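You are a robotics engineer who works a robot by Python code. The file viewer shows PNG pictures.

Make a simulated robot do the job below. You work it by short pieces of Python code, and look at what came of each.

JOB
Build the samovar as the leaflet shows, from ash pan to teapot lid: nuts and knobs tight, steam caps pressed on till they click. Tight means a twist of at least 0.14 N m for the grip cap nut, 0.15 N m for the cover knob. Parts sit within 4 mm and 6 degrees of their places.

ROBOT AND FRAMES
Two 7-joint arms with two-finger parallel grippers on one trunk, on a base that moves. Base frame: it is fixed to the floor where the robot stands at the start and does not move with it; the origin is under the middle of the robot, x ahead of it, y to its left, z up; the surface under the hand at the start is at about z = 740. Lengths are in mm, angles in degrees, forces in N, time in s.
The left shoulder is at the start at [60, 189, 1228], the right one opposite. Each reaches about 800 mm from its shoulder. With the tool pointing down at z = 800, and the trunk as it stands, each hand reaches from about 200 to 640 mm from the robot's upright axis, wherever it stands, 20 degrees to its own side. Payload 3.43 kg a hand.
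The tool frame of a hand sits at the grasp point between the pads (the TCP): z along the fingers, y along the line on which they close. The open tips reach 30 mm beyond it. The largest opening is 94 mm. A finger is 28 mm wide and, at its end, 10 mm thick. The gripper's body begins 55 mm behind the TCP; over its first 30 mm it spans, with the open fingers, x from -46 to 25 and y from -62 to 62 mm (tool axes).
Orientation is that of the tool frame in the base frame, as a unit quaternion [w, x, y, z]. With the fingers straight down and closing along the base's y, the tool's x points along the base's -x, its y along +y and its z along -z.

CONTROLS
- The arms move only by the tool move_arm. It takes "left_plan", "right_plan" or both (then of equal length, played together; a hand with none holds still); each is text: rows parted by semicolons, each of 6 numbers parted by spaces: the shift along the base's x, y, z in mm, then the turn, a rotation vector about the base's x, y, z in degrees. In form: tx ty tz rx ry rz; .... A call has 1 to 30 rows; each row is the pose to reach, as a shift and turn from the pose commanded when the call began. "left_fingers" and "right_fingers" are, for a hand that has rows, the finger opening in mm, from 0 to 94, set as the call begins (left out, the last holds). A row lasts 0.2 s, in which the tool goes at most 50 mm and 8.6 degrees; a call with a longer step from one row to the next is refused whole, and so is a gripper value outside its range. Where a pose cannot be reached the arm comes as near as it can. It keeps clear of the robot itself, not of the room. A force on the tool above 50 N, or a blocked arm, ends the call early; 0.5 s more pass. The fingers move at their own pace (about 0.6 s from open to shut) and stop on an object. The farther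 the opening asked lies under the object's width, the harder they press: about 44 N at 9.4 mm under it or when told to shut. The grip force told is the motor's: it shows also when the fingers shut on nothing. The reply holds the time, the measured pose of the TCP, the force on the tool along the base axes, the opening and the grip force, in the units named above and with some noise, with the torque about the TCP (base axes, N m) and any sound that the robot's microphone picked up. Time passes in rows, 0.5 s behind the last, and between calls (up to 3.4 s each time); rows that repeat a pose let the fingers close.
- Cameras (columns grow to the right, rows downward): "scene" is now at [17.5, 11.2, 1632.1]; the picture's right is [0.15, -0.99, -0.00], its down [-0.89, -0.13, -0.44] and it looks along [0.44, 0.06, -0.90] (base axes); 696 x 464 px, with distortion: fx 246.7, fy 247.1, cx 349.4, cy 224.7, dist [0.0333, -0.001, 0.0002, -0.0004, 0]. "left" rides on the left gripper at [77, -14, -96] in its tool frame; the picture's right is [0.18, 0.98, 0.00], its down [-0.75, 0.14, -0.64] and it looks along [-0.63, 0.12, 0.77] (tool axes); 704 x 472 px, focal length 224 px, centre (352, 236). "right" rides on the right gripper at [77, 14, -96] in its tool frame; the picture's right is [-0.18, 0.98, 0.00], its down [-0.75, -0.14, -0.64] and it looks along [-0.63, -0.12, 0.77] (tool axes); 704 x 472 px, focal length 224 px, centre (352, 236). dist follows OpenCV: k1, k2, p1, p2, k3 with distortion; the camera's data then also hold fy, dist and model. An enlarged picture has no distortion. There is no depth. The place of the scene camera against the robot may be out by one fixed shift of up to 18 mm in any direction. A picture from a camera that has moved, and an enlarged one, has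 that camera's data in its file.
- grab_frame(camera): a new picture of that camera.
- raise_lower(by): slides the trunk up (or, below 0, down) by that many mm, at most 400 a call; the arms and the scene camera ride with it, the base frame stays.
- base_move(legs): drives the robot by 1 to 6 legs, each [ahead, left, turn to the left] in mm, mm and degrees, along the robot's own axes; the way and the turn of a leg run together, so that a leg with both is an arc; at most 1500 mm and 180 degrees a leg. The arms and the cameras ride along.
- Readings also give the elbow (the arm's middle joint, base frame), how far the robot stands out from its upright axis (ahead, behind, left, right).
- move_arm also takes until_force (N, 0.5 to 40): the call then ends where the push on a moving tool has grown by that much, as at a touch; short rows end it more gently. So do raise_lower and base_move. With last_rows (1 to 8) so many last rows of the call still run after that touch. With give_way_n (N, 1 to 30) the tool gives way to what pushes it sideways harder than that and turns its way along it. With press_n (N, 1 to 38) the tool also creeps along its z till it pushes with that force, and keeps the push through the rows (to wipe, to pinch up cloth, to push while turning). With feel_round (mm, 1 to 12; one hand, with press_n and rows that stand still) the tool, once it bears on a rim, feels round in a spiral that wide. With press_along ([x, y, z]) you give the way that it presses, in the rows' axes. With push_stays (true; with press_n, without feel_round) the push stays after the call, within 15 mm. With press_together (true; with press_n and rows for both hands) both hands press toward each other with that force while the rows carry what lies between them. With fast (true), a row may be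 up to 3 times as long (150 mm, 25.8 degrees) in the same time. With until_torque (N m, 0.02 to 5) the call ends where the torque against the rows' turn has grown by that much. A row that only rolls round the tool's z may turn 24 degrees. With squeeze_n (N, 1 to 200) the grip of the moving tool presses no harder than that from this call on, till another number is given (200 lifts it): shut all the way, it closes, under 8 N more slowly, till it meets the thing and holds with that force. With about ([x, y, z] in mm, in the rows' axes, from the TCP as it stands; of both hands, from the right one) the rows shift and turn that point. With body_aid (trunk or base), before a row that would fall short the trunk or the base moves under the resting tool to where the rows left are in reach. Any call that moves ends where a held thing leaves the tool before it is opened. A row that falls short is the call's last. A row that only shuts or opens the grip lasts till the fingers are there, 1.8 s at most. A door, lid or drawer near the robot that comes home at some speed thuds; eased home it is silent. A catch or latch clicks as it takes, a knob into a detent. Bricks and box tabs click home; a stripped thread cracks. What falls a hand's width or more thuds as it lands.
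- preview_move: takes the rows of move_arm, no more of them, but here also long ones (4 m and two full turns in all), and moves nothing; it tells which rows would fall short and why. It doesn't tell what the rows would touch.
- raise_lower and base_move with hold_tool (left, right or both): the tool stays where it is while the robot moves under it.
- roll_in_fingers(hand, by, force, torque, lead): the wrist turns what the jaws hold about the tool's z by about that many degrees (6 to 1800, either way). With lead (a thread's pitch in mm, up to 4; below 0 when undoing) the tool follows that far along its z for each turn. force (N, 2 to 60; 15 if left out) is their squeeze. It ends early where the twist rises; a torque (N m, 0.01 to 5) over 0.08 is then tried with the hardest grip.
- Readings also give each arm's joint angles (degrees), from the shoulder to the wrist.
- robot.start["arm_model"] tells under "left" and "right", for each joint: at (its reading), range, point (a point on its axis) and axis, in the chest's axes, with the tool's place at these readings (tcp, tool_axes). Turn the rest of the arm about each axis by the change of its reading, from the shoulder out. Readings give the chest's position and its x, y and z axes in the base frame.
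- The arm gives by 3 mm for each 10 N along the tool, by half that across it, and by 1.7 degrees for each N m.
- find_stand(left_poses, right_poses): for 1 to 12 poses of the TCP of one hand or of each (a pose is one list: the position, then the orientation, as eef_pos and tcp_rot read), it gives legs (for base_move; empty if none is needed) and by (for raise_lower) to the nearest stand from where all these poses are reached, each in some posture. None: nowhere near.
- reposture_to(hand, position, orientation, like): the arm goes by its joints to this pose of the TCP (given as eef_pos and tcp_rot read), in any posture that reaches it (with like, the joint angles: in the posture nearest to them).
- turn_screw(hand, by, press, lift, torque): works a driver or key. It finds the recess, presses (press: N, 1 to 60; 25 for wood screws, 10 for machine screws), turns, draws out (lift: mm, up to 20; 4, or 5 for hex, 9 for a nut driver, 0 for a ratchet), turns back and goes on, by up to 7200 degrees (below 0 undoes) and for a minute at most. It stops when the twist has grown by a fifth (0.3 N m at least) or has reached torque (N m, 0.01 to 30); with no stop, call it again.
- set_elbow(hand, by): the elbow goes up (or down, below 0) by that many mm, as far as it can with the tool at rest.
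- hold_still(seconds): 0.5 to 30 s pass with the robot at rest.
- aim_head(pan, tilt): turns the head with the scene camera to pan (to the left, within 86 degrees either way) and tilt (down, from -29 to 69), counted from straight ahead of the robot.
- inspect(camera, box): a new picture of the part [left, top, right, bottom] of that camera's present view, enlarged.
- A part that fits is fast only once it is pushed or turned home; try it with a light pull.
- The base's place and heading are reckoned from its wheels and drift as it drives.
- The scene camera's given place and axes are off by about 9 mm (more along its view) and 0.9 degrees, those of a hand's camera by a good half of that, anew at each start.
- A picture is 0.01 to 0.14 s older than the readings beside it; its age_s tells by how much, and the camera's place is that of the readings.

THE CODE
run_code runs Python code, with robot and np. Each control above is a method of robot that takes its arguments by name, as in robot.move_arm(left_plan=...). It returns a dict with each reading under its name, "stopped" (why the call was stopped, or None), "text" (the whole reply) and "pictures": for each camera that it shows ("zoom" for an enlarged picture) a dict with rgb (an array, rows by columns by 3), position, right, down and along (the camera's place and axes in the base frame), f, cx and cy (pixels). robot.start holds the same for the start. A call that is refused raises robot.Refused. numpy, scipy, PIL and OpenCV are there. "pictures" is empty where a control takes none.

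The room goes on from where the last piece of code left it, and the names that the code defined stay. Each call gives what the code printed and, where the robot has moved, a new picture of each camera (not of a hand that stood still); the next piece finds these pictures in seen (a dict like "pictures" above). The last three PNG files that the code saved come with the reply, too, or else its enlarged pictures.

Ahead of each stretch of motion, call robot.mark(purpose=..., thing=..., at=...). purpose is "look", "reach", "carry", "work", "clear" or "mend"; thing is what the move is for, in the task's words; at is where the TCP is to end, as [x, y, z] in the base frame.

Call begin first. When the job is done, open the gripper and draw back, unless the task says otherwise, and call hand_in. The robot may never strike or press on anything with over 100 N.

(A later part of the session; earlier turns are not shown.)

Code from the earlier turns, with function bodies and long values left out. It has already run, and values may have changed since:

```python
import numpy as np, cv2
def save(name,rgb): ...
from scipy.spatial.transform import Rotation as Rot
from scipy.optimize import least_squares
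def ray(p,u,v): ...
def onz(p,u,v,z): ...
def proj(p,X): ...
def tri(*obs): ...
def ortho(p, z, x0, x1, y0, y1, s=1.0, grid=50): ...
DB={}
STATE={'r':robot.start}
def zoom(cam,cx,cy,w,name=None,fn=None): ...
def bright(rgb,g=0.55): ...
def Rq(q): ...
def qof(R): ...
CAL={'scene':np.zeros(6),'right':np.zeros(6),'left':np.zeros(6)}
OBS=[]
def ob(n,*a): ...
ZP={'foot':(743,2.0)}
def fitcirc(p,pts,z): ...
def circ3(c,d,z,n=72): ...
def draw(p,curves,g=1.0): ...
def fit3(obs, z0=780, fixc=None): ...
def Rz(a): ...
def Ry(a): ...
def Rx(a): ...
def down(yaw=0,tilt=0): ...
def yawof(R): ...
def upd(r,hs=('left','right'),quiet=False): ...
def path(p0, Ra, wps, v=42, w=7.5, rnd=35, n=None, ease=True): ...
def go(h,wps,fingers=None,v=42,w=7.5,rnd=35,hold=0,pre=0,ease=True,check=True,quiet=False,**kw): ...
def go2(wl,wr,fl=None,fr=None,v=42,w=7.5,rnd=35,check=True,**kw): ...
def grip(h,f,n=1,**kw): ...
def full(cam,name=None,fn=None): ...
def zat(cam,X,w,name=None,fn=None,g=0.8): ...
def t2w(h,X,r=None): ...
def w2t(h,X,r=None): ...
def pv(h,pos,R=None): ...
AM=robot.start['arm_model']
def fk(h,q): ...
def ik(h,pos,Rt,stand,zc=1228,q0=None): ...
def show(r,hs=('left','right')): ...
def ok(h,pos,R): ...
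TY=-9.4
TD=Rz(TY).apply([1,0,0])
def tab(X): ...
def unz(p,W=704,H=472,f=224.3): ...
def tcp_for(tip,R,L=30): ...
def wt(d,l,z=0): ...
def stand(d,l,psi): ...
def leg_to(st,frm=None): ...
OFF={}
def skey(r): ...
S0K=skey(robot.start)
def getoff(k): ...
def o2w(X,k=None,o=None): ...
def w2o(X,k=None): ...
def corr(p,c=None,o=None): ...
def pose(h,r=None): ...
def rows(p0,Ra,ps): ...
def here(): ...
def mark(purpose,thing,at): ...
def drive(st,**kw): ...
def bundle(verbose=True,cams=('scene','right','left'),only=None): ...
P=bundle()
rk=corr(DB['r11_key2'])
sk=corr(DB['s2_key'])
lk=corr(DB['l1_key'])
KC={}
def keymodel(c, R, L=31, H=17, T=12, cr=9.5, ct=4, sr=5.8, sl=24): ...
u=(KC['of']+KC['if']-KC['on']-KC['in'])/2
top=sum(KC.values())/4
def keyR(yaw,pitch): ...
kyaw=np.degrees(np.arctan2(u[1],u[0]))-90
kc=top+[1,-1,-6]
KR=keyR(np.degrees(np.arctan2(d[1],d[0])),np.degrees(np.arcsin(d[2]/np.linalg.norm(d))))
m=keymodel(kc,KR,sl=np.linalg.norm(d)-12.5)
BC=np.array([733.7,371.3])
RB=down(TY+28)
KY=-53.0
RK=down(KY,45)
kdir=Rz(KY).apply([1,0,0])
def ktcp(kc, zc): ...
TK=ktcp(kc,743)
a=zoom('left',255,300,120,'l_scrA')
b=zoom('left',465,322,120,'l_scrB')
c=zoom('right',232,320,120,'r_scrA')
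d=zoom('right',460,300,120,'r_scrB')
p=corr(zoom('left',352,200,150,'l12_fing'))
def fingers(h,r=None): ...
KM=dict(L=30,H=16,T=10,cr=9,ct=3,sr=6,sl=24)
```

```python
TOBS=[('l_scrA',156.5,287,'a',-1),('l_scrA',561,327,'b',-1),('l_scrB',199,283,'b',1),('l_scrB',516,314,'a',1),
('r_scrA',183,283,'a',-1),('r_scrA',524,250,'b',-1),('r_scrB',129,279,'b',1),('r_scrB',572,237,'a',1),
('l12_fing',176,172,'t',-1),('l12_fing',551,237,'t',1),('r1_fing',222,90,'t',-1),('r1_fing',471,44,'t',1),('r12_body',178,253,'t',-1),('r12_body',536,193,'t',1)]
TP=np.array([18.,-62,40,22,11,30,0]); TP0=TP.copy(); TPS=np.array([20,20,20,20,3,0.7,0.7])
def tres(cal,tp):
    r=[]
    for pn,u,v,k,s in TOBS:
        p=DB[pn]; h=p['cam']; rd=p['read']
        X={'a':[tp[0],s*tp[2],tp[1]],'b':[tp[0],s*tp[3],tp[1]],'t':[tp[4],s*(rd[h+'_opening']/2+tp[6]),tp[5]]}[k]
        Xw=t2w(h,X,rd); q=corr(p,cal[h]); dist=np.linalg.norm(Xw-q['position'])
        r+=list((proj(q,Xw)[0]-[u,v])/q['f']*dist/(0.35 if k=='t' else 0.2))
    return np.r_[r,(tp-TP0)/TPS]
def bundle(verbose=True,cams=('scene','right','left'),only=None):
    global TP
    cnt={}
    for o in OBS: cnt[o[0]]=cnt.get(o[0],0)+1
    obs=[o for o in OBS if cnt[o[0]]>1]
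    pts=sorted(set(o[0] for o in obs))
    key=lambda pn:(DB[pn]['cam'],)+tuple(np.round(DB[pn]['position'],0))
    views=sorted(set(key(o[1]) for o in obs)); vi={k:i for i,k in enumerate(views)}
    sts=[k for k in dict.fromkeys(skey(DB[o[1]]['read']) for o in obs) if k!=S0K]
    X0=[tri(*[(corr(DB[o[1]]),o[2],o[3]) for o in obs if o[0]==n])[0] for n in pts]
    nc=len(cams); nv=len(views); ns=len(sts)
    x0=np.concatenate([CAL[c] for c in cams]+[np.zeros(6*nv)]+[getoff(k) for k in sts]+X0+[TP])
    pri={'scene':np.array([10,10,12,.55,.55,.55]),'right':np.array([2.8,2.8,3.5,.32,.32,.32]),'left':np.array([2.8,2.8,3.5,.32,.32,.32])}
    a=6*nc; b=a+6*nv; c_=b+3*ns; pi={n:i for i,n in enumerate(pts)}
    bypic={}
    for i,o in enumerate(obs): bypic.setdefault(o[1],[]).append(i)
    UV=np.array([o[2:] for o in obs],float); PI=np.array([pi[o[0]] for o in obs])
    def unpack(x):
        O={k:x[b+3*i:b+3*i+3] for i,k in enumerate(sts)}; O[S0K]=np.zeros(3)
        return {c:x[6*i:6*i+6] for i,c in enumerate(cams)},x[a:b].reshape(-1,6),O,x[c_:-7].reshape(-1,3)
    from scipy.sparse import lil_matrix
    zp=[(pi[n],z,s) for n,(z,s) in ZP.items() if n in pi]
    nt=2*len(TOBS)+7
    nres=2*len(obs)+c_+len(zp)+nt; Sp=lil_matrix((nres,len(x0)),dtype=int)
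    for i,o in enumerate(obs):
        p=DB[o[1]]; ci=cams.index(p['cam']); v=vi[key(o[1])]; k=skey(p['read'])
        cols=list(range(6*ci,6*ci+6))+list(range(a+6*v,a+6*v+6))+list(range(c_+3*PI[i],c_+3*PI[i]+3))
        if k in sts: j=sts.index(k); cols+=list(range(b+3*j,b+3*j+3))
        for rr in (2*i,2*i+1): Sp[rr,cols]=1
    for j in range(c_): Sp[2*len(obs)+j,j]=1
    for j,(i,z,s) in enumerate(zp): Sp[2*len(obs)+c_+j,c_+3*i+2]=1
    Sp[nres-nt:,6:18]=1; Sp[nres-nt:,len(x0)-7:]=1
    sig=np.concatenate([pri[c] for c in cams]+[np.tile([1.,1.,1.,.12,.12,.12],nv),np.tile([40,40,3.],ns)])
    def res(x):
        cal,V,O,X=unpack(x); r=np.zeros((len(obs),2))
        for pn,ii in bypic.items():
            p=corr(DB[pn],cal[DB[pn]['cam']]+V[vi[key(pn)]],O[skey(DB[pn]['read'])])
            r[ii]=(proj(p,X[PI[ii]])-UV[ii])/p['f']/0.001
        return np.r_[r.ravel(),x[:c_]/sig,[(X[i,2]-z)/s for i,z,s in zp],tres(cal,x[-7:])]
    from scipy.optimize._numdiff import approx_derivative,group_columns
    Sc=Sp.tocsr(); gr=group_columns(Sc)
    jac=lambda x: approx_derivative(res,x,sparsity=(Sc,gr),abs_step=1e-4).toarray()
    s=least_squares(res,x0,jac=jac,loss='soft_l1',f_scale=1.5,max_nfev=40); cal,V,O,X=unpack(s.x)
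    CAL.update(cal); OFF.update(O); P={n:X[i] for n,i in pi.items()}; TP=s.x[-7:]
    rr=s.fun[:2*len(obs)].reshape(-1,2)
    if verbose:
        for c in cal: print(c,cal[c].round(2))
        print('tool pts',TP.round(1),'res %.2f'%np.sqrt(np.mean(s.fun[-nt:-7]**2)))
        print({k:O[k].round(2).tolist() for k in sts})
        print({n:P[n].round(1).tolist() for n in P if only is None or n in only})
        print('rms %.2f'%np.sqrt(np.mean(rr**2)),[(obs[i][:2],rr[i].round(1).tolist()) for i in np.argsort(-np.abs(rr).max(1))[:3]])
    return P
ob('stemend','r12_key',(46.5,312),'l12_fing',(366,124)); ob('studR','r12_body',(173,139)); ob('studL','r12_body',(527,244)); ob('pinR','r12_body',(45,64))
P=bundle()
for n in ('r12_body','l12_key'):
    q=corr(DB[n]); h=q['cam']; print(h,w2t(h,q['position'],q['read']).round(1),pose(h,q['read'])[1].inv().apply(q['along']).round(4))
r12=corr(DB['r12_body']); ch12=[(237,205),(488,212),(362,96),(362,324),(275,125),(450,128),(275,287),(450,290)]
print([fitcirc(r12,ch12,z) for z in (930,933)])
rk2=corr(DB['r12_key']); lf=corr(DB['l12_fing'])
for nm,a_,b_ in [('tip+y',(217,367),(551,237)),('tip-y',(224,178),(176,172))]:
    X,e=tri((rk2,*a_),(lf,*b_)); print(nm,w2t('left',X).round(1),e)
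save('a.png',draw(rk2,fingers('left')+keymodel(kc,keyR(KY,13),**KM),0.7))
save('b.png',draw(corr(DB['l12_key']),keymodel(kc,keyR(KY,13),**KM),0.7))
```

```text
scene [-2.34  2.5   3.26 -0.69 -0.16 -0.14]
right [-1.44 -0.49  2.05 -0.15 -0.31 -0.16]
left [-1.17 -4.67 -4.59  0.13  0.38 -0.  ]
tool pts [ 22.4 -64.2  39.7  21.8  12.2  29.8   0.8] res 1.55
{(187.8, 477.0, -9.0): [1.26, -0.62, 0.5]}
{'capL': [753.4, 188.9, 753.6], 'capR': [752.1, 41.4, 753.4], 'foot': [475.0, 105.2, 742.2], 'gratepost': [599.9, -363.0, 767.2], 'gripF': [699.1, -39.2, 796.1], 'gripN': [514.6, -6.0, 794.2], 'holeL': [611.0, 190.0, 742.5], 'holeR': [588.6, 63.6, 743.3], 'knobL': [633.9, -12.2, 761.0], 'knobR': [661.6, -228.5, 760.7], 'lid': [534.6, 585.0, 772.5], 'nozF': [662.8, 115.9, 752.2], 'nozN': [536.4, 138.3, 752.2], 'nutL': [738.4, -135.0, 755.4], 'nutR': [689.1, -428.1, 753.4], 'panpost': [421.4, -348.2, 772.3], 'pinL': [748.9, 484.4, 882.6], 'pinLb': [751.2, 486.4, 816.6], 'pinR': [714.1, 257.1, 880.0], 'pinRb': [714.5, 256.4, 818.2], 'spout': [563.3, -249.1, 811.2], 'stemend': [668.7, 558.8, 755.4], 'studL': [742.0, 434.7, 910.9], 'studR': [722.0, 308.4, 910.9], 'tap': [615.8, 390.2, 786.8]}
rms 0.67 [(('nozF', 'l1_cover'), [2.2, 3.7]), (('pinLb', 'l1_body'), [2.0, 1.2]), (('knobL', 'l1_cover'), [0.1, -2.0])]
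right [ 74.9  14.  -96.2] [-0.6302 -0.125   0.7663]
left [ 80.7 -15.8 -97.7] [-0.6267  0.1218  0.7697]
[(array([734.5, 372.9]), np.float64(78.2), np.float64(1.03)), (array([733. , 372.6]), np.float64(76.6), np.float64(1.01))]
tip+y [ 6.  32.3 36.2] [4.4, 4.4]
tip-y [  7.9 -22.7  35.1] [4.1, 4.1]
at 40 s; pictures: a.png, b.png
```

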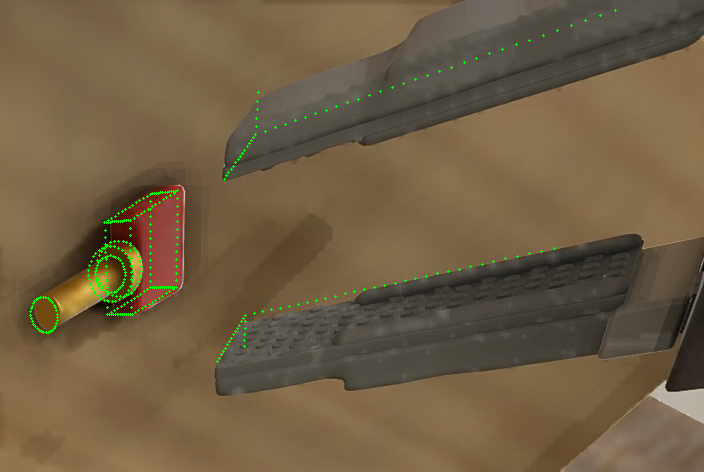

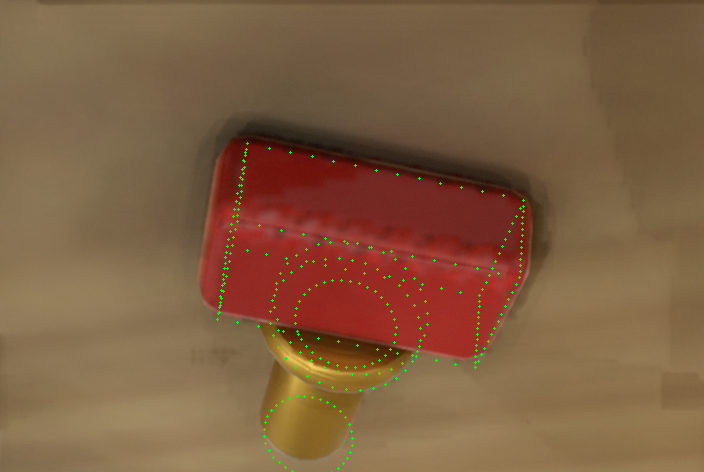

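```python
rk=corr(DB['r11_key2']); sk=corr(DB['s2_key']); lk2=corr(DB['l12_key'])
for n,a,b,c,d in [('on',(510,62),(331,149),(184,186),(212,215)),('of',(535,318),(281,84),(184,287),(528,275)),('in',(392,135),(360,120),(131,209),(199,305)),('if',(422,388),(312,62),(136,314),(487,358))]:
    X,e=tri((rk,*a),(sk,*b),(rk2,*c),(lk2,*d)); KC[n]=X; print(n,X.round(1),e)
u=(KC['of']+KC['if']-KC['on']-KC['in'])/2; top=sum(KC.values())/4
kc=top+5*np.array([np.sin(np.radians(13))*kdir[0],np.sin(np.radians(13))*kdir[1],-np.cos(np.radians(13))])
d=P['stemend']-kc; print(kc.round(1),np.linalg.norm(u),np.degrees(np.arctan2(u[1],u[0]))-90,np.linalg.norm(d),np.degrees(np.arctan2(d[1],d[0])),np.degrees(np.arcsin(d[2]/np.linalg.norm(d))))
KM['L']=32
save('a.png',draw(rk2,keymodel(kc,keyR(KY,13),**KM),0.7)); save('b.png',draw(lk2,keymodel(kc,keyR(KY,13),**KM),0.7))
TK=ktcp(kc,742); print(TK,pv('left',TK,RK)); print(ik('left',TK,RK,here(),1234.5,q0=STATE['r']['left_joint angles']))
print(pv('right',[733,372,920],RB))
```

```text
on [629.6 583.1 751.7] [0.5, 3.5, 2.5, 0.7]
of [655.6 603.  752. ] [1.1, 0.6, 1.1, 0.6]
in [639.1 570.7 754.3] [1.0, 1.3, 0.7, 0.7]
if [665.1 590.9 754.3] [0.6, 1.2, 1.0, 0.9]
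[648.  586.  748.2] 32.81640526717556 -52.35243158833523 34.94857593962143 -52.77163406141352 11.877217072065337
[641.22638832 595.07602706 773.11269837] every row is in reach
(array([  20.,   56.,   93.,   16.,  100.,   40., -159.]), 0.0)
every row is in reach
at 40 s; pictures: scene, a.png, b.png
```

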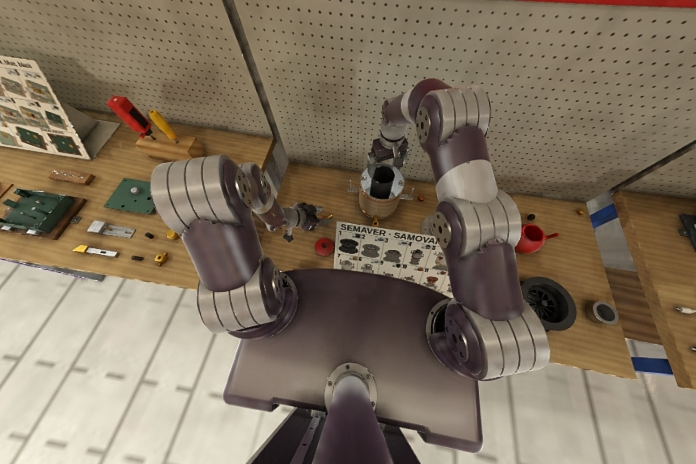

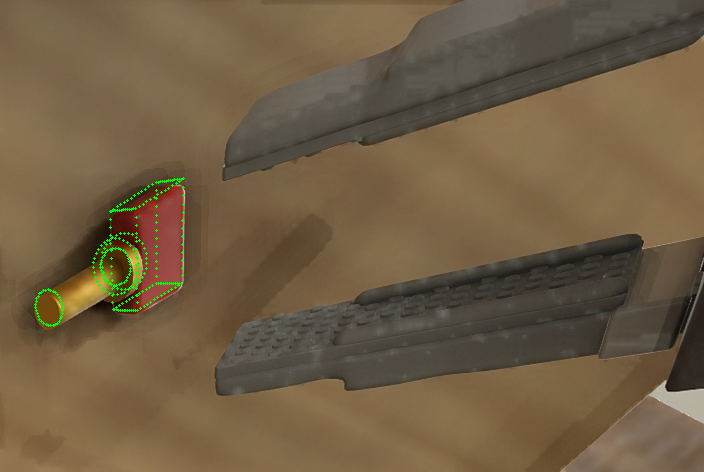

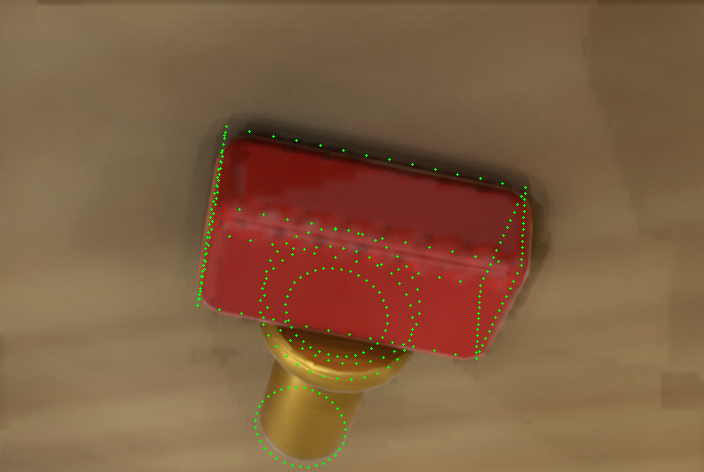

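```python
kc=np.array([648.3,586.2,748.]); KY=-52.6; RK=down(KY,45); kdir=Rz(KY).apply([1,0,0])
mark('reach','tap key',ktcp(kc,742))
r=go('left',[(ktcp(kc,751),RK)],v=22)
r=go('left',[(ktcp(kc,742),RK)],v=3,until_force=2.5,ease=False)
print('corner',t2w('left',[14,0,30]).round(1))
p=corr(zoom('right',560,70,140,'r13_key')); save('a.png',draw(p,fingers('left'),0.7))
zoom('left',352,195,150,'l13_key','b.png')
```

```text
t 41.7 stopped: None | robot [187.8, 477.0, -9.0] chest z 1234.5
left [641.  597.1 781.4] yaw -52.9 z [ 0.425 -0.561 -0.71 ] F [-0.4, 0.6, -0.1] T [0.0, -0.01, 0.0] open 50.3 grip 0.1 q [20.1, 52.9, 83.0, 36.5, 108.0, 42.0, -169.8]
   left joints allow a turn about the tool's z of: [10.0, -360.0]
t 42.7 stopped: None | robot [187.8, 477.0, -9.0] chest z 1234.5
left [639.8 593.7 773.6] yaw -52.3 z [ 0.434 -0.563 -0.703] F [0.2, 0.4, -0.7] T [0.0, -0.02, 0.0] open 50.3 grip 0.0 q [20.1, 55.5, 82.5, 34.6, 109.0, 42.8, -170.2]
   left joints allow a turn about the tool's z of: [10.0, -360.0]
corner [646.8 584.6 742.6]
at 43 s; pictures: scene, left, a.png, b.png
```

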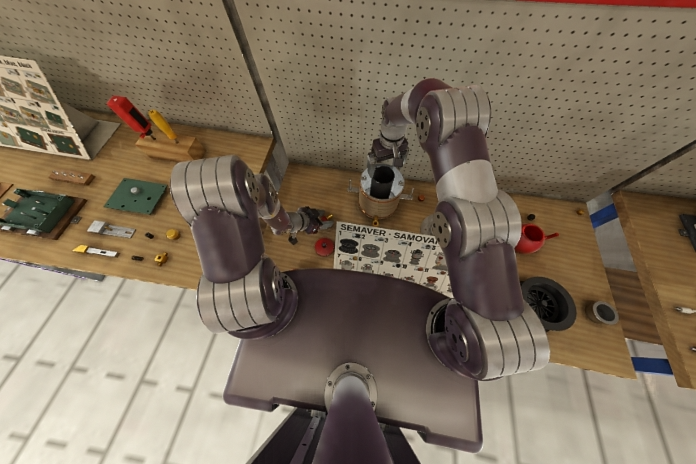

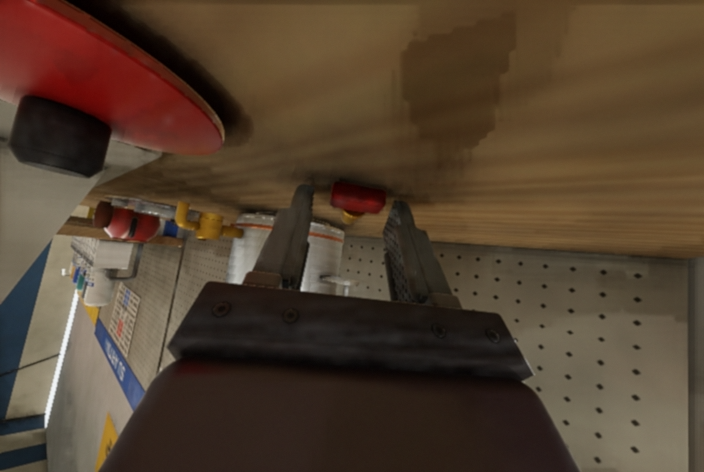

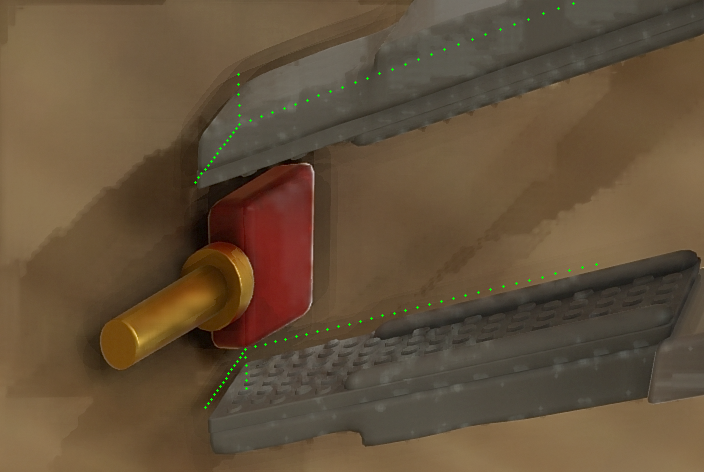

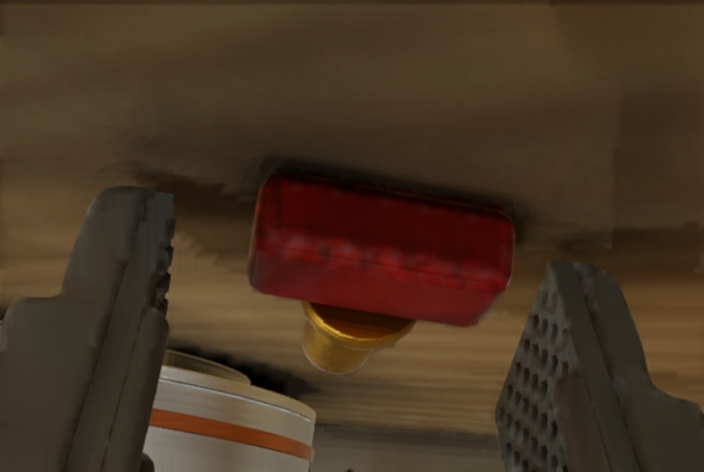

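```python
p0,Rl=pose('left')
r=go('left',[(p0+Rl.apply([0,1.8,0])+[0,0,-0.7],Rl)],fingers=0,hold=2)
KT=w2t('left',kc); KRT=pose('left')[1].inv()*keyR(KY,12.5); print('key centre in tool',KT.round(1))
p=corr(zoom('right',560,70,140,'r14_key')); save('a.png',draw(p,keymodel(kc,keyR(KY,12.5),**KM),0.7))
zoom('left',352,195,150,'l14_key','b.png')
mark('reach','body',[733,372,921])
r=go('right',[([733.3,372.3,921],RB)],v=30)
```

```text
t 43.6 stopped: None | robot [187.8, 477.0, -9.0] chest z 1234.5
left [642.6 594.7 774.1] yaw -52.5 z [ 0.431 -0.568 -0.701] F [0.0, 0.4, -0.4] T [0.03, -0.02, -0.03] open 32.6 grip 44.4 q [20.2, 56.2, 81.8, 34.5, 108.3, 42.7, -169.6]
   left_mean force: [0.13, -0.06, 0.08] | left joints allow a turn about the tool's z of: [10.0, -360.0]
key centre in tool [11.4 -0.5 25.6]
t 44.9 stopped: None | robot [187.8, 477.0, -9.0] chest z 1234.5
right [732.2 372.4 921. ] yaw 18.3 z [ 0.002  0.    -1.   ] F [-0.9, -0.4, 0.2] T [0.01, 0.01, -0.01] open 93.9 grip 0.0 q [-18.7, 72.4, -3.7, 69.6, 0.0, 41.4, -8.0]
   right joints allow a turn about the tool's z of: [180.0, -160.0]
at 45 s; pictures: scene, right, left, a.png, b.png
```

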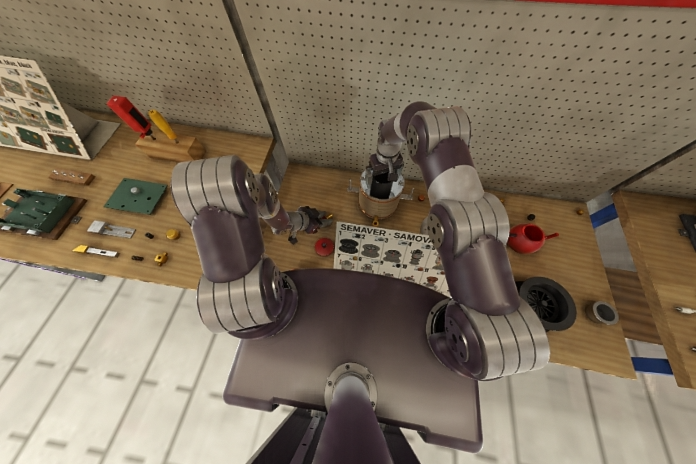

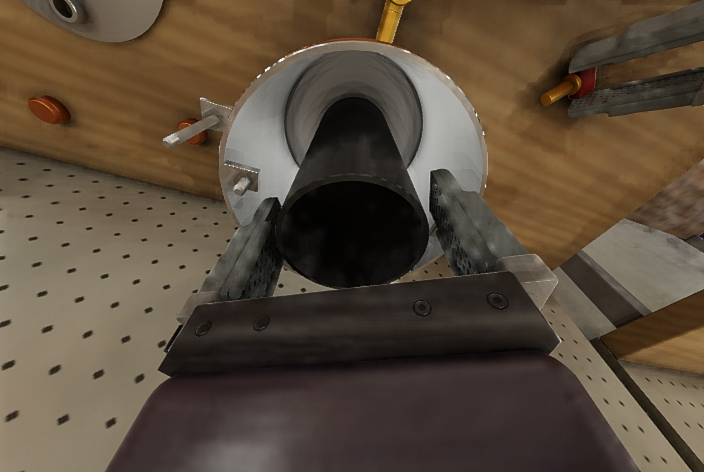

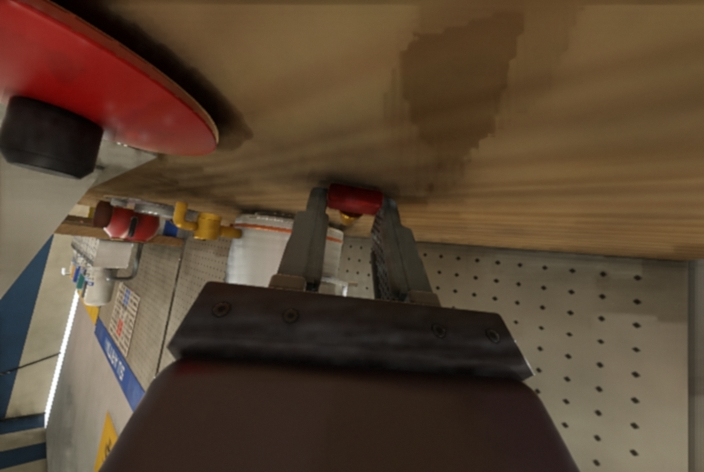

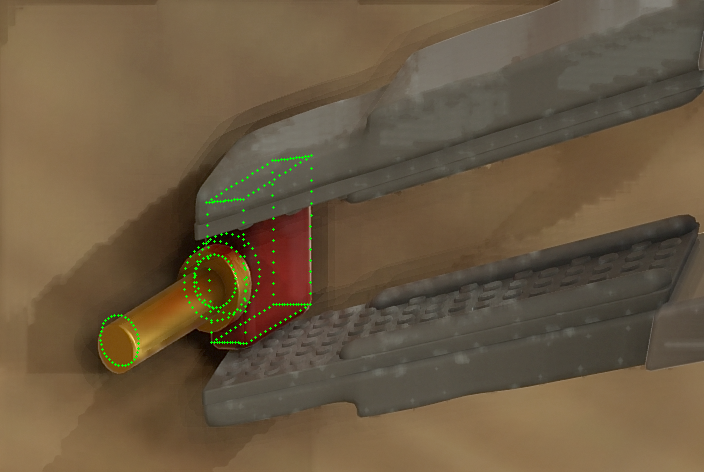

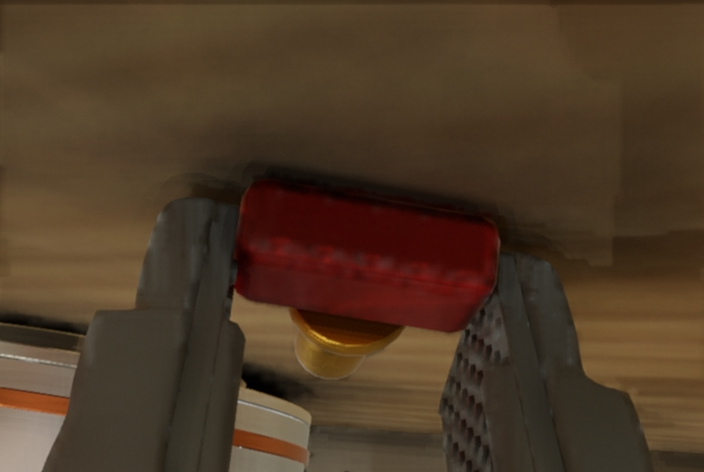

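```python
r=grip('right',0)
BT0=pose('right'); BT=w2t('right',[732.8,371.5,741]); BRT=pose('right')[1].inv()*Rz(-9.3); print('body foot in tool',BT.round(1))
p=zoom('right',352,150,330,'r15_body')
mark('carry','body and tap key',[328,-121,1003])
pl,Rl=pose('left'); pr,Rr=pose('right')
r=go2([(pl+[0,0,30],Rl),(pl+[0,10,110],down(-55,36))],[(pr+[0,0,30],RB),(pr+[-15,0,95],RB)],v=28)
q=zoom('right',352,150,330,'r16_body'); save('a.png',np.vstack([p['rgb'],q['rgb']]))
zoom('left',352,195,150,'l16_key','b.png')
```

```text
t 45.8 stopped: None | robot [187.8, 476.9, -9.0] chest z 1234.5
right [732.9 371.4 921.5] yaw 18.3 z [ 0.002  0.002 -1.   ] F [1.7, -1.6, 0.0] T [-0.04, 0.08, 0.0] open 78.0 grip 44.3 q [-18.7, 72.4, -3.6, 69.6, 0.1, 41.4, -8.2]
   right_mean force: [0.66, -1.12, -0.29] | right joints allow a turn about the tool's z of: [180.0, -160.0]
body foot in tool [  0.5  -0.2 180.5]
t 47.5 stopped: None | robot [187.8, 477.0, -9.0] chest z 1233.2
left [643.6 604.5 882.8] yaw -55.2 z [ 0.336 -0.482 -0.809] F [0.5, -1.3, 0.2] T [0.01, -0.03, -0.01] open 32.6 grip 43.7 q [18.0, 21.9, 84.1, 60.2, 95.7, 32.3, -156.5]
right [ 717.3  369.6 1016.9] yaw 18.3 z [-0.     0.002 -1.   ] F [0.0, -0.4, -11.0] T [-0.01, -0.03, -0.02] open 78.0 grip 44.0 q [-18.9, 57.6, -3.8, 80.0, 0.1, 46.0, -8.0]
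   left joints allow a turn about the tool's z of: [20.0, -360.0] | right joints allow a turn about the tool's z of: [180.0, -160.0]
at 47 s; pictures: scene, right, left, a.png, b.png
```

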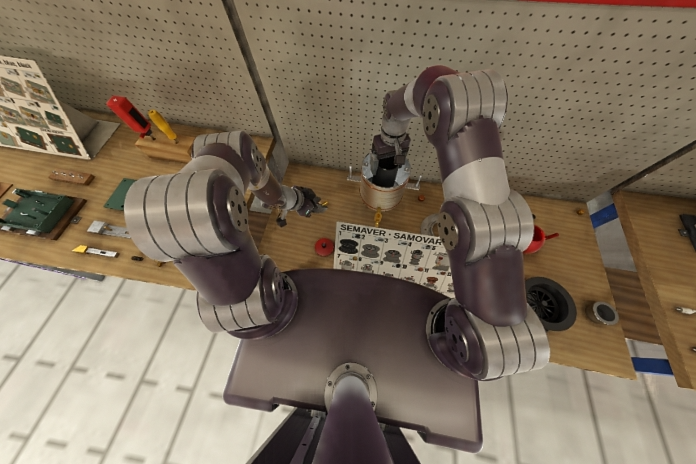

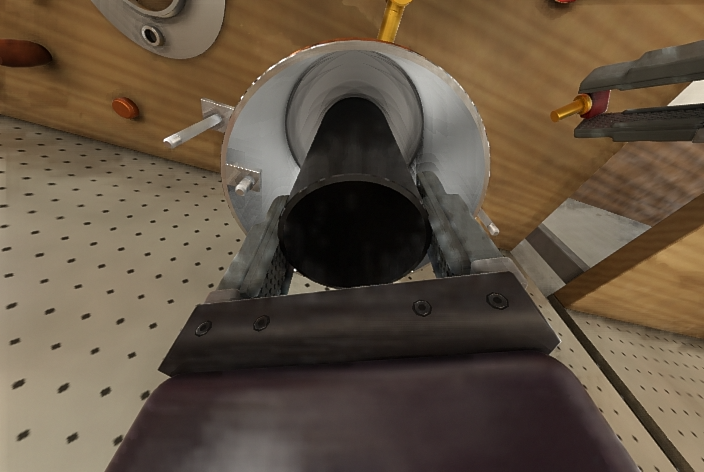

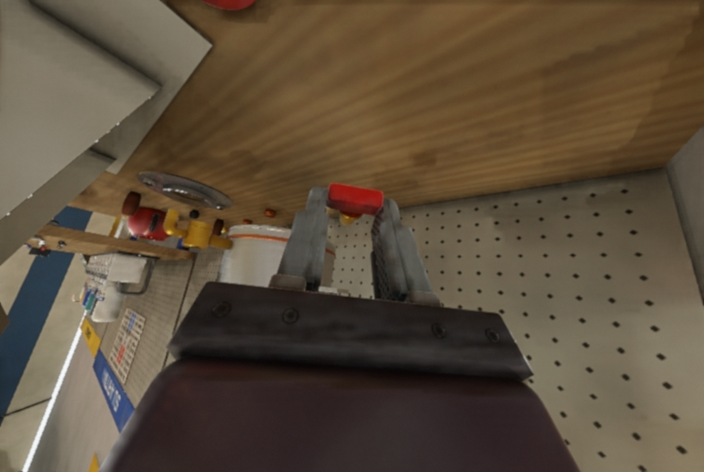

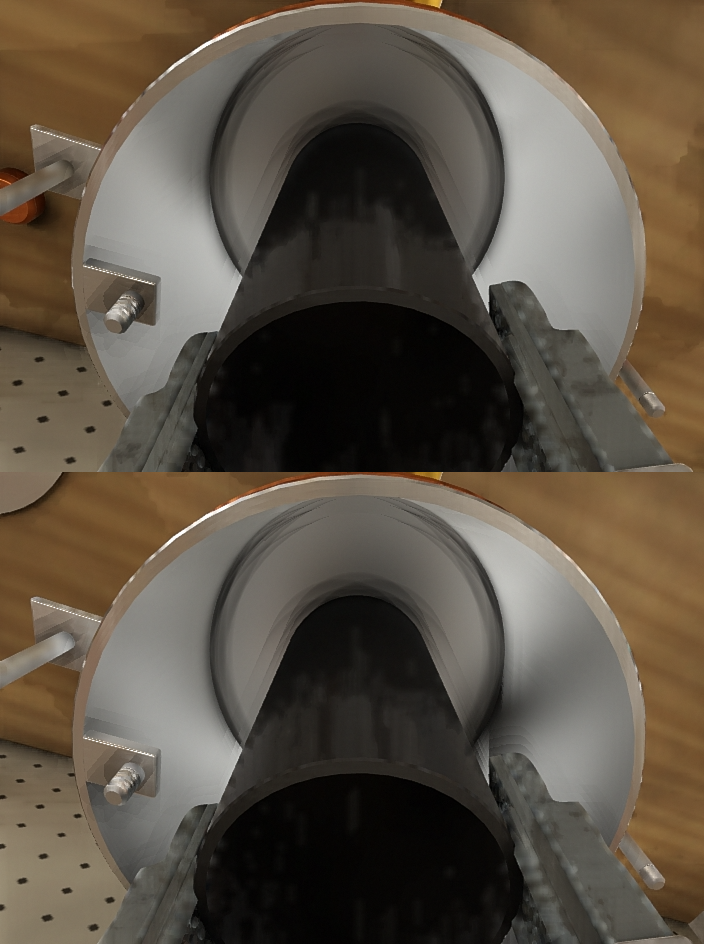

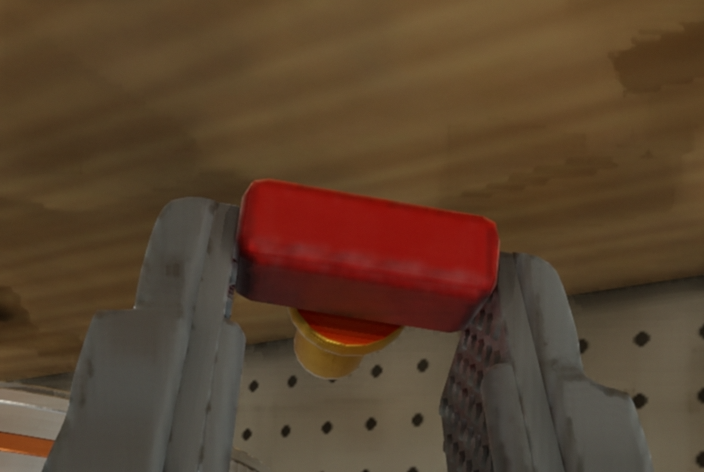

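```python
S=np.array([328.2,-121.0,0]); print(tab(S))
RKI=keyR(TY,-90)*KRT.inv(); print('insert tool yaw',yawof(RKI),RKI.as_matrix()[:,2].round(3))
tapW=S+118*(-TD)+[0,0,868]; TKI=tapW+[0,0,11]-RKI.apply(KT); print(tapW,TKI)
for K_ in [(-150,-120,0),(-190,-150,0),(-170,-60,-10),(-190,-200,0)]:
    st=stand(*K_)
    q,e=ik('left',TKI,RKI,st,1398,q0=[-30,40,50,110,0,-70,0]); _,_,pts=fk('left',q)
    print(K_,q,e,'elbow',pts[3].round(),'wrist',pts[5].round(),ik('left',TKI+[0,0,60],RKI,st,1398,q0=q),ik('right',S+[0,0,1003],RB,st,1398),ik('right',S+[0,0,1100],RB,st,1398)[1])
    # same poses in the present stand's frame, for the robot's own check
    def toC(X,R):
        h=here(); Q=Rz(h[2]-st[2]); return list(w2o(Q.apply(X-[st[0],st[1],0])+[h[0],h[1],-165]))+qof(Q*R)
    print('   ',robot.find_stand(left_poses=[toC(TKI,RKI),toC(TKI+[0,0,60],RKI)],right_poses=[toC(S+[0,0,1003],RB),toC(S+[0,0,1100],RB)])['text'].replace('\n',' '))
```

```text
[343.6 -65.8   0. ]
insert tool yaw -9.1041045523777 [-0.828  0.134 -0.545]
[ 211.78448493 -101.72753646  868.        ] [ 239.21105225 -105.6584664   883.36012028]
(-150, -120, 0) [-15. 105. -12.  71.  15.  53.   4.] 123.3 elbow [358. 108. -83.] wrist [ 462.   81. -333.] (array([-15.,  97., -12.,  81.,  15.,  53.,   3.]), 116.6) (array([-29.,  73.,  20.,  50.,   0.,  37.,   1.]), 0.0) 0.0
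    legs: None by: None
(-190, -150, 0) [-11. 105. -12.  69.  11.  53.   3.] 142.6 elbow [363. 130. -83.] wrist [ 477.  107. -329.] (array([-11.,  96., -12.,  78.,  11.,  53.,   3.]), 136.2) (array([-30.,  90.,   9.,  28.,   0.,  53.,   2.]), 0.0) 0.0
    legs: None by: None
(-170, -60, -10) [-10. 106. -12.  70.  20.  53.   5.] 123.6 elbow [362. 135. -88.] wrist [ 469.  116. -339.] (array([-10.,  97., -12.,  80.,  21.,  53.,   5.]), 117.0) (array([-31.,  79.,  20.,  36.,   0.,  46.,  -7.]), 0.0) 0.0
    legs: None by: None
(-190, -200, 0) [ -6. 105. -12.  70.   6.  53.   2.] 139.1 elbow [367. 156. -83.] wrist [ 479.  145. -331.] (array([ -6.,  96., -12.,  79.,   6.,  53.,   2.]), 132.7) (array([-34., 101., -12.,  36.,   0.,  53.,   6.]), 14.8) 11.5
    legs: None by: None
at 47 s; pictures: scene
```

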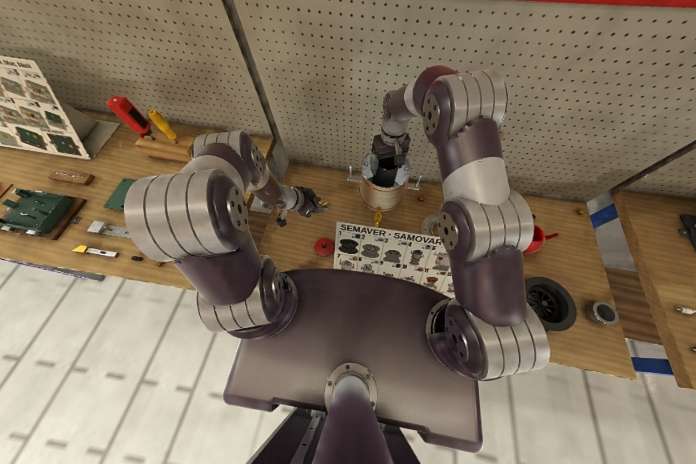

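```python
RKI=keyR(TY+180,-90)*KRT.inv(); print(RKI.as_matrix().round(3))
TKI=tapW+[0,0,11]-RKI.apply(KT); print(tapW,TKI)
for K_ in [(-150,-120,0),(-150,-60,0),(-170,-60,-10),(-120,0,-10)]:
    st=stand(*K_)
    out=[]
    for q0 in ([-30,40,50,110,40,-70,160],[-30,40,50,110,40,-70,-160]):
        q,e=ik('left',TKI,RKI,st,1398,q0=q0); _,_,pts=fk('left',q); out.append((q.tolist(),e,pts[3].round().tolist(),pts[5].round().tolist()))
    print(K_,out,ik('right',S+[0,0,1003],RB,st,1398),ik('right',S+[0,0,1100],RB,st,1398)[1])
    def toC(X,R):
        h=here(); Q=Rz(h[2]-st[2]); return [float(v) for v in list(w2o(Q.apply(X-[st[0],st[1],0])+[h[0],h[1],-165]))+qof(Q*R)]
    print('   ',robot.find_stand(left_poses=[toC(TKI,RKI),toC(TKI+[0,0,60],RKI)],right_poses=[toC(S+[0,0,1003],RB),toC(S+[0,0,1100],RB)])['text'].replace('\n',' '))
```

```text
[[ 0.538 -0.158  0.828]
 [-0.084 -0.987 -0.134]
 [ 0.839  0.002 -0.545]]
[ 211.78448493 -101.72753646  868.        ] [184.35791761 -97.79660651 883.36012028]
(-150, -120, 0) [([-51.0, 79.0, 93.0, 4.0, 58.0, -53.0, 170.0], 25.3, [149.0, 77.0, -131.0], [183.0, 35.0, -398.0]), ([-49.0, 104.0, 16.0, 87.0, 41.0, -77.0, -159.0], 0.0, [238.0, -18.0, -147.0], [178.0, 51.0, -404.0])] (array([-29.,  73.,  20.,  50.,   0.,  37.,   1.]), 0.0) 0.0
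    legs: [[-75.0, 0.0, 0.0], [0.0, 0.0, 30.0]] by: -100.0
(-150, -60, 0) [([-59.0, 82.0, 86.0, 4.0, 65.0, -53.0, 170.0], 2.5, [139.0, 55.0, -140.0], [176.0, -7.0, -403.0]), ([-59.0, 104.0, 12.0, 84.0, 51.0, -68.0, -162.0], 0.0, [203.0, -53.0, -138.0], [173.0, -1.0, -404.0])] (array([-23.,  69.,  20.,  61.,   0.,  30.,  -5.]), 0.0) 0.0
    legs: [[-75.0, 75.0, 0.0], [0.0, 0.0, 15.0]] by: -100.0
(-170, -60, -10) [([-51.0, 81.0, 88.0, 4.0, 67.0, -54.0, 170.0], 9.8, [155.0, 70.0, -137.0], [198.0, 17.0, -401.0]), ([-50.0, 104.0, 12.0, 86.0, 51.0, -70.0, -159.0], 0.0, [239.0, -27.0, -138.0], [195.0, 26.0, -402.0])] (array([-31.,  79.,  20.,  36.,   0.,  46.,  -7.]), 0.0) 0.0
    legs: [[0.0, 0.0, 15.0]] by: -100.0
(-120, 0, -10) [([-67.0, 83.0, 78.0, 11.0, 83.0, -56.0, 170.0], 0.0, [127.0, 26.0, -141.0], [156.0, -40.0, -404.0]), ([-67.0, 106.0, 6.0, 84.0, 69.0, -61.0, -163.0], 0.0, [170.0, -75.0, -135.0], [155.0, -37.0, -404.0])] (array([-27.,  67.,  20.,  67.,   0.,  26., -12.]), 0.0) 0.0
    legs: [[-75.0, 0.0, 0.0], [0.0, 0.0, 15.0]] by: -100.0
at 47 s; pictures: scene
```

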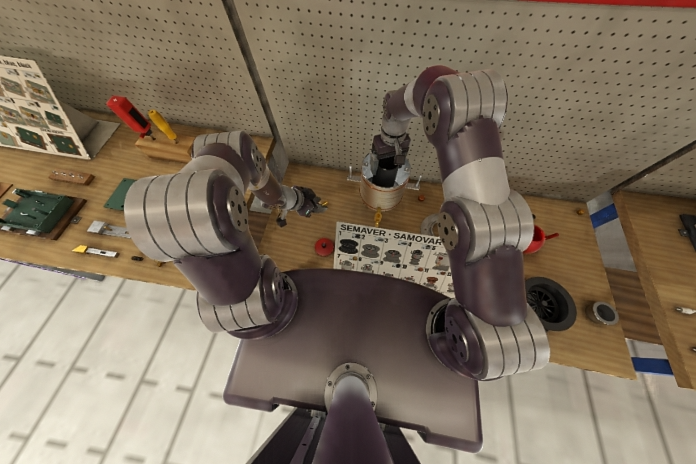

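```python
def toC(X,R,st,dz=0):
    h=here(); Q=Rz(h[2]-st[2]); o=getoff(skey(STATE['r']))
    return [float(v) for v in list(w2o(Q.apply(np.array(X)-[st[0],st[1],0])+[h[0],h[1],-dz]))+qof(Rz(-o[2])*Q*R)]
for K_ in [(-190,-40,0),(-210,0,0),(-210,0,8),(-190,-60,8),(-230,40,5)]:
  for dz in (0,60):
    st=stand(*K_)
    q,e=ik('left',TKI,RKI,st,1233+dz,q0=[-30,40,50,110,40,-70,-160])
    print(K_,dz,q,e,ik('left',TKI+[0,0,70],RKI,st,1233+dz,q0=q),ik('right',S+[0,0,1003],RB,st,1233+dz)[1],ik('right',S+[0,0,1080],RB,st,1233+dz)[1],
      robot.find_stand(left_poses=[toC(TKI,RKI,st,dz),toC(TKI+[0,0,60],RKI,st,dz)],right_poses=[toC(S+[0,0,1003],RB,st,dz),toC(S+[0,0,1080],RB,st,dz)])['text'].replace('\n',' '))
```

```text
(-190, -40, 0) 0 [ -54.   72.   13.  112.   47.  -68. -165.] 0.0 (array([ -54.,   59.,   11.,  123.,   48.,  -66., -168.]), 0.0) 0.0 0.8 legs: [[0.0, 75.0, 0.0]] by: 0.0
(-190, -40, 0) 60 [ -54.   83.   13.  101.   47.  -68. -165.] 0.0 (array([ -54.,   70.,   12.,  114.,   47.,  -67., -165.]), 0.0) 0.0 0.0 legs: [[0.0, 75.0, 0.0]] by: 0.0
(-210, 0, 0) 0 [ -55.   84.  -12.  118.   51.  -63. -170.] 2.9 (array([ -55.,   72.,  -12.,  129.,   50.,  -62., -170.]), 11.2) 0.0 4.6 legs: [[0.0, -75.0, 0.0], [0.0, 0.0, 15.0]] by: 0.0
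(-210, 0, 0) 60 [ -55.   95.  -12.  107.   51.  -63. -170.] 2.5 (array([ -55.,   82.,  -12.,  119.,   51.,  -63., -170.]), 3.6) 0.0 0.0 legs: [[0.0, -75.0, 0.0], [0.0, 0.0, 15.0]] by: 0.0
(-210, 0, 8) 0 [ -60.   84.  -12.  116.   47.  -62. -170.] 15.5 (array([ -59.,   72.,  -12.,  126.,   46.,  -62., -170.]), 23.3) 0.0 0.0 legs: [] by: 0.0
(-210, 0, 8) 60 [ -60.   95.  -12.  105.   47.  -62. -170.] 15.2 (array([ -60.,   83.,  -12.,  117.,   47.,  -62., -170.]), 16.1) 0.0 0.0 legs: [] by: 0.0
(-190, -60, 8) 0 [ -56.   71.   14.  111.   42.  -68. -168.] 0.0 (array([ -56.,   58.,   13.,  121.,   43.,  -65., -170.]), 0.0) 0.0 0.0 legs: [[0.0, 75.0, 0.0]] by: 0.0
(-190, -60, 8) 60 [ -56.   82.   14.   99.   42.  -68. -168.] 0.0 (array([ -56.,   69.,   14.,  112.,   42.,  -68., -168.]), 0.0) 0.0 0.0 legs: [[0.0, 75.0, 0.0]] by: 0.0
(-230, 40, 5) 0 [ -58.   85.  -12.  111.   47.  -60. -170.] 34.4 (array([ -58.,   73.,  -12.,  121.,   47.,  -60., -170.]), 41.6) 0.0 2.0 legs: [[0.0, -75.0, 0.0], [0.0, 0.0, 15.0]] by: 0.0
(-230, 40, 5) 60 [ -58.   95.  -12.  101.   47.  -60. -170.] 34.2 (array([ -58.,   83.,  -12.,  113.,   47.,  -60., -170.]), 35.0) 0.0 0.0 legs: [[0.0, -75.0, 0.0], [0.0, 0.0, 15.0]] by: 0.0
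at 47 s; pictures: scene
```

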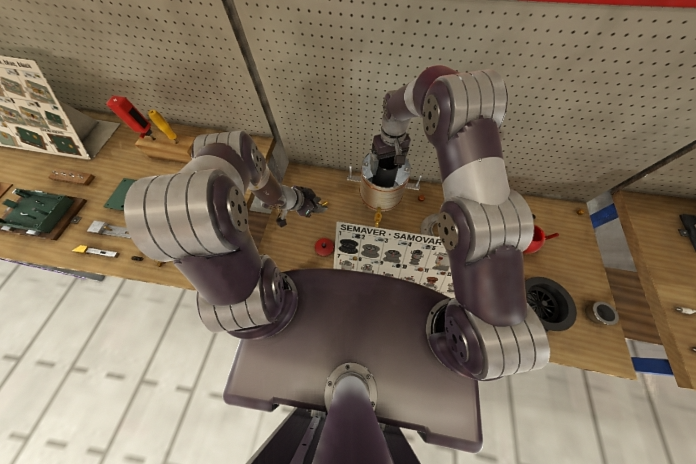

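```python
def margin(h,q):
    lo,hi=np.array(AM[h]['range']).T; return np.minimum(q-lo,hi-q).min()
for K_ in [(-140,110,-25),(-160,130,-20),(-170,120,-10),(-150,160,-15),(-120,180,-25),(-170,80,-15)]:
    st=stand(*K_); dz=0
    out=[]
    for q0 in ([-60,50,30,70,90,-60,160],[-60,50,30,70,-90,50,-20]):
        q,e=ik('left',TKI,RKI,st,1233+dz,q0=q0); q2,e2=ik('left',TKI+[0,0,70],RKI,st,1233+dz,q0=q); out.append((q.tolist(),e,margin('left',q),margin('left',q2),e2))
    print(K_,out,'R',ik('right',S+[0,0,1003],RB,st,1233+dz),ik('right',S+[0,0,1080],RB,st,1233+dz)[1],
      robot.find_stand(left_poses=[toC(TKI,RKI,st,dz),toC(TKI+[0,0,60],RKI,st,dz)],right_poses=[toC(S+[0,0,1003],RB,st,dz),toC(S+[0,0,1080],RB,st,dz)])['text'].replace('\n',' '))
```

```text
(-140, 110, -25) [([-59.0, 46.0, 63.0, 63.0, 90.0, -56.0, 170.0], 0.0, np.float64(2.0), np.float64(2.0), 0.0), ([-58.0, 41.0, 70.0, 58.0, -90.0, 53.0, -13.0], 14.6, np.float64(2.0), np.float64(2.0), 14.6)] R (array([-27.,  50.,  20.,  60.,   0.,  50., -26.]), 0.0) 4.9 legs: [[0.0, 75.0, 0.0]] by: 0.0
(-160, 130, -20) [([-59.0, 59.0, 39.0, 74.0, 85.0, -56.0, 170.0], 0.0, np.float64(2.0), np.float64(2.0), 0.0), ([-58.0, 47.0, 66.0, 50.0, -90.0, 53.0, -20.0], 9.4, np.float64(2.0), np.float64(2.0), 9.3)] R (array([-20.,  51.,  20.,  59.,   0.,  50., -28.]), 0.0) 6.1 legs: [[0.0, 75.0, 0.0]] by: 0.0
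(-170, 120, -10) [([-64.0, 67.0, 23.0, 81.0, 79.0, -55.0, 170.0], 0.0, np.float64(2.0), np.float64(2.0), 0.0), ([-64.0, 48.0, 71.0, 37.0, -90.0, 53.0, -28.0], 0.6, np.float64(2.0), np.float64(2.0), 0.6)] R (array([-11.,  46.,  20.,  69.,   0.,  45., -27.]), 0.0) 0.0 legs: [] by: 0.0
(-150, 160, -15) [([-65.0, 79.0, 2.0, 89.0, 87.0, -56.0, 168.0], 0.0, np.float64(4.0), np.float64(7.0), 0.0), ([-64.0, 61.0, 37.0, 65.0, -90.0, 53.0, -19.0], 10.1, np.float64(2.0), np.float64(2.0), 10.1)] R (array([-12.,  46.,  20.,  70.,   0.,  44., -31.]), 0.0) 0.0 legs: [] by: 0.0
(-120, 180, -25) [([-63.0, 79.0, 2.0, 91.0, 94.0, -57.0, 170.0], 0.0, np.float64(2.0), np.float64(6.0), 0.0), ([-62.0, 84.0, -12.0, 101.0, -88.0, 53.0, -9.0], 17.7, np.float64(2.0), np.float64(2.0), 18.5)] R (array([-19.,  47.,  20.,  67.,   0.,  46., -34.]), 0.0) 0.0 legs: [] by: 0.0
(-170, 80, -15) [([-59.0, 47.0, 62.0, 63.0, 80.0, -55.0, 170.0], 0.0, np.float64(2.0), np.float64(2.0), 0.0), ([-59.0, 36.0, 93.0, 28.0, -91.0, 53.0, -26.0], 0.9, np.float64(2.0), np.float64(2.0), 0.8)] R (array([-21.,  50.,  20.,  61.,   0.,  49., -22.]), 0.0) 3.9 legs: [[0.0, 75.0, 0.0]] by: 0.0
at 47 s; pictures: scene
```

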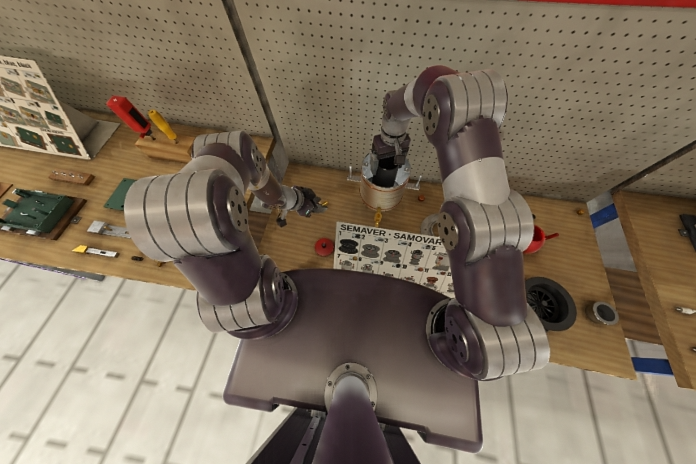

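```python
def fkw(h,q,st=None,zc=None):
    st=here() if st is None else st; zc=STATE['r']['chest position'][2] if zc is None else zc
    p,R,_=fk(h,q); B=Rz(st[2]); return B.apply(p)+[st[0],st[1],zc], B*Rot.from_matrix(R)
def jpath(h,q1,n):
    q0=np.array(STATE['r'][h+'_joint angles']); p0,Ra=pose(h); pa,Rb=fkw(h,q0); out=[]
    for s in np.linspace(0,1,n+1)[1:]:
        p,R=fkw(h,q0+(np.array(q1)-q0)*s); out.append((p+(p0-pa),R))
    return out
p0,Ra=pose('left')
for K_,dz in [((-190,-40,0),0),((-200,-60,0),0),((-215,-60,0),60),((-200,-90,5),60),((-190,-100,10),60),((-220,-70,10),60),((-200,-120,15),60),((-170,-90,0),120),((-190,-90,0),165)]:
    st=stand(*K_)
    q,e=ik('left',TKI+[0,0,60],RKI,st,1233+dz,q0=[-54,60,13,112,47,-68,-160]); q2,e2=ik('left',TKI,RKI,st,1233+dz,q0=q)
    ps=jpath('left',q,24); ps+=[(ps[-1][0]-[0,0,z],ps[-1][1]) for z in (20,40,60,65)]
    print(K_,dz,q,e,q2,e2,'R',ik('right',S+[0,0,1003],RB,st,1233+dz)[1],ik('right',S+[0,0,1060],RB,st,1233+dz)[1],robot.preview_move(left_plan=rows(p0,Ra,ps))['text'][:260])
```

```text
(-190, -40, 0) 0 [ -54.   61.   12.  122.   48.  -66. -167.] 0.0 [ -54.   72.   13.  112.   47.  -68. -165.] 0.0 R 0.0 0.0 left hand would fall short: row 24, 25, 26, 27, 28 (row 24: the arm would meet the other arm; short by 19.0 mm and 5.0 degrees; another posture of the arm reaches the last pose; with body_aid the robot looks for a place from which the rows are in reach)
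(-200, -60, 0) 0 [ -49.   60.   13.  123.   43.  -68. -167.] 0.0 [ -49.   71.   14.  113.   43.  -70. -165.] 0.0 R 0.0 2.5 every row is in reach
(-215, -60, 0) 60 [ -47.   71.   14.  111.   41.  -69. -167.] 0.0 [ -47.   82.   14.  100.   41.  -69. -167.] 0.0 R 0.0 0.0 every row is in reach
(-200, -90, 5) 60 [ -48.   71.   16.  113.   37.  -72. -166.] 0.0 [ -48.   82.   16.  102.   37.  -72. -166.] 0.0 R 0.0 0.0 every row is in reach
(-190, -100, 10) 60 [ -50.   71.   16.  113.   35.  -73. -166.] 0.0 [ -50.   81.   16.  102.   35.  -73. -167.] 0.0 R 0.0 0.0 every row is in reach
(-220, -70, 10) 60 [ -51.   84.  -12.  121.   37.  -67. -170.] 0.7 [ -51.   95.  -12.  110.   37.  -67. -170.] 0.4 R 0.0 0.0 every row is in reach
(-200, -120, 15) 60 [ -48.   70.   17.  111.   29.  -72. -170.] 0.0 [ -49.   81.   17.  100.   29.  -72. -170.] 0.0 R 0.0 0.0 every row is in reach
(-170, -90, 0) 120 [ -50.   84.   16.  108.   42.  -76. -158.] 0.0 [ -50.   94.   15.   95.   42.  -74. -160.] 0.0 R 0.0 0.0 every row is in reach
(-190, -90, 0) 165 [ -47.   91.   16.   96.   39.  -74. -163.] 0.0 [ -47.  102.   15.   82.   40.  -70. -166.] 0.0 R 0.0 0.0 every row is in reach
at 47 s; pictures: scene
```

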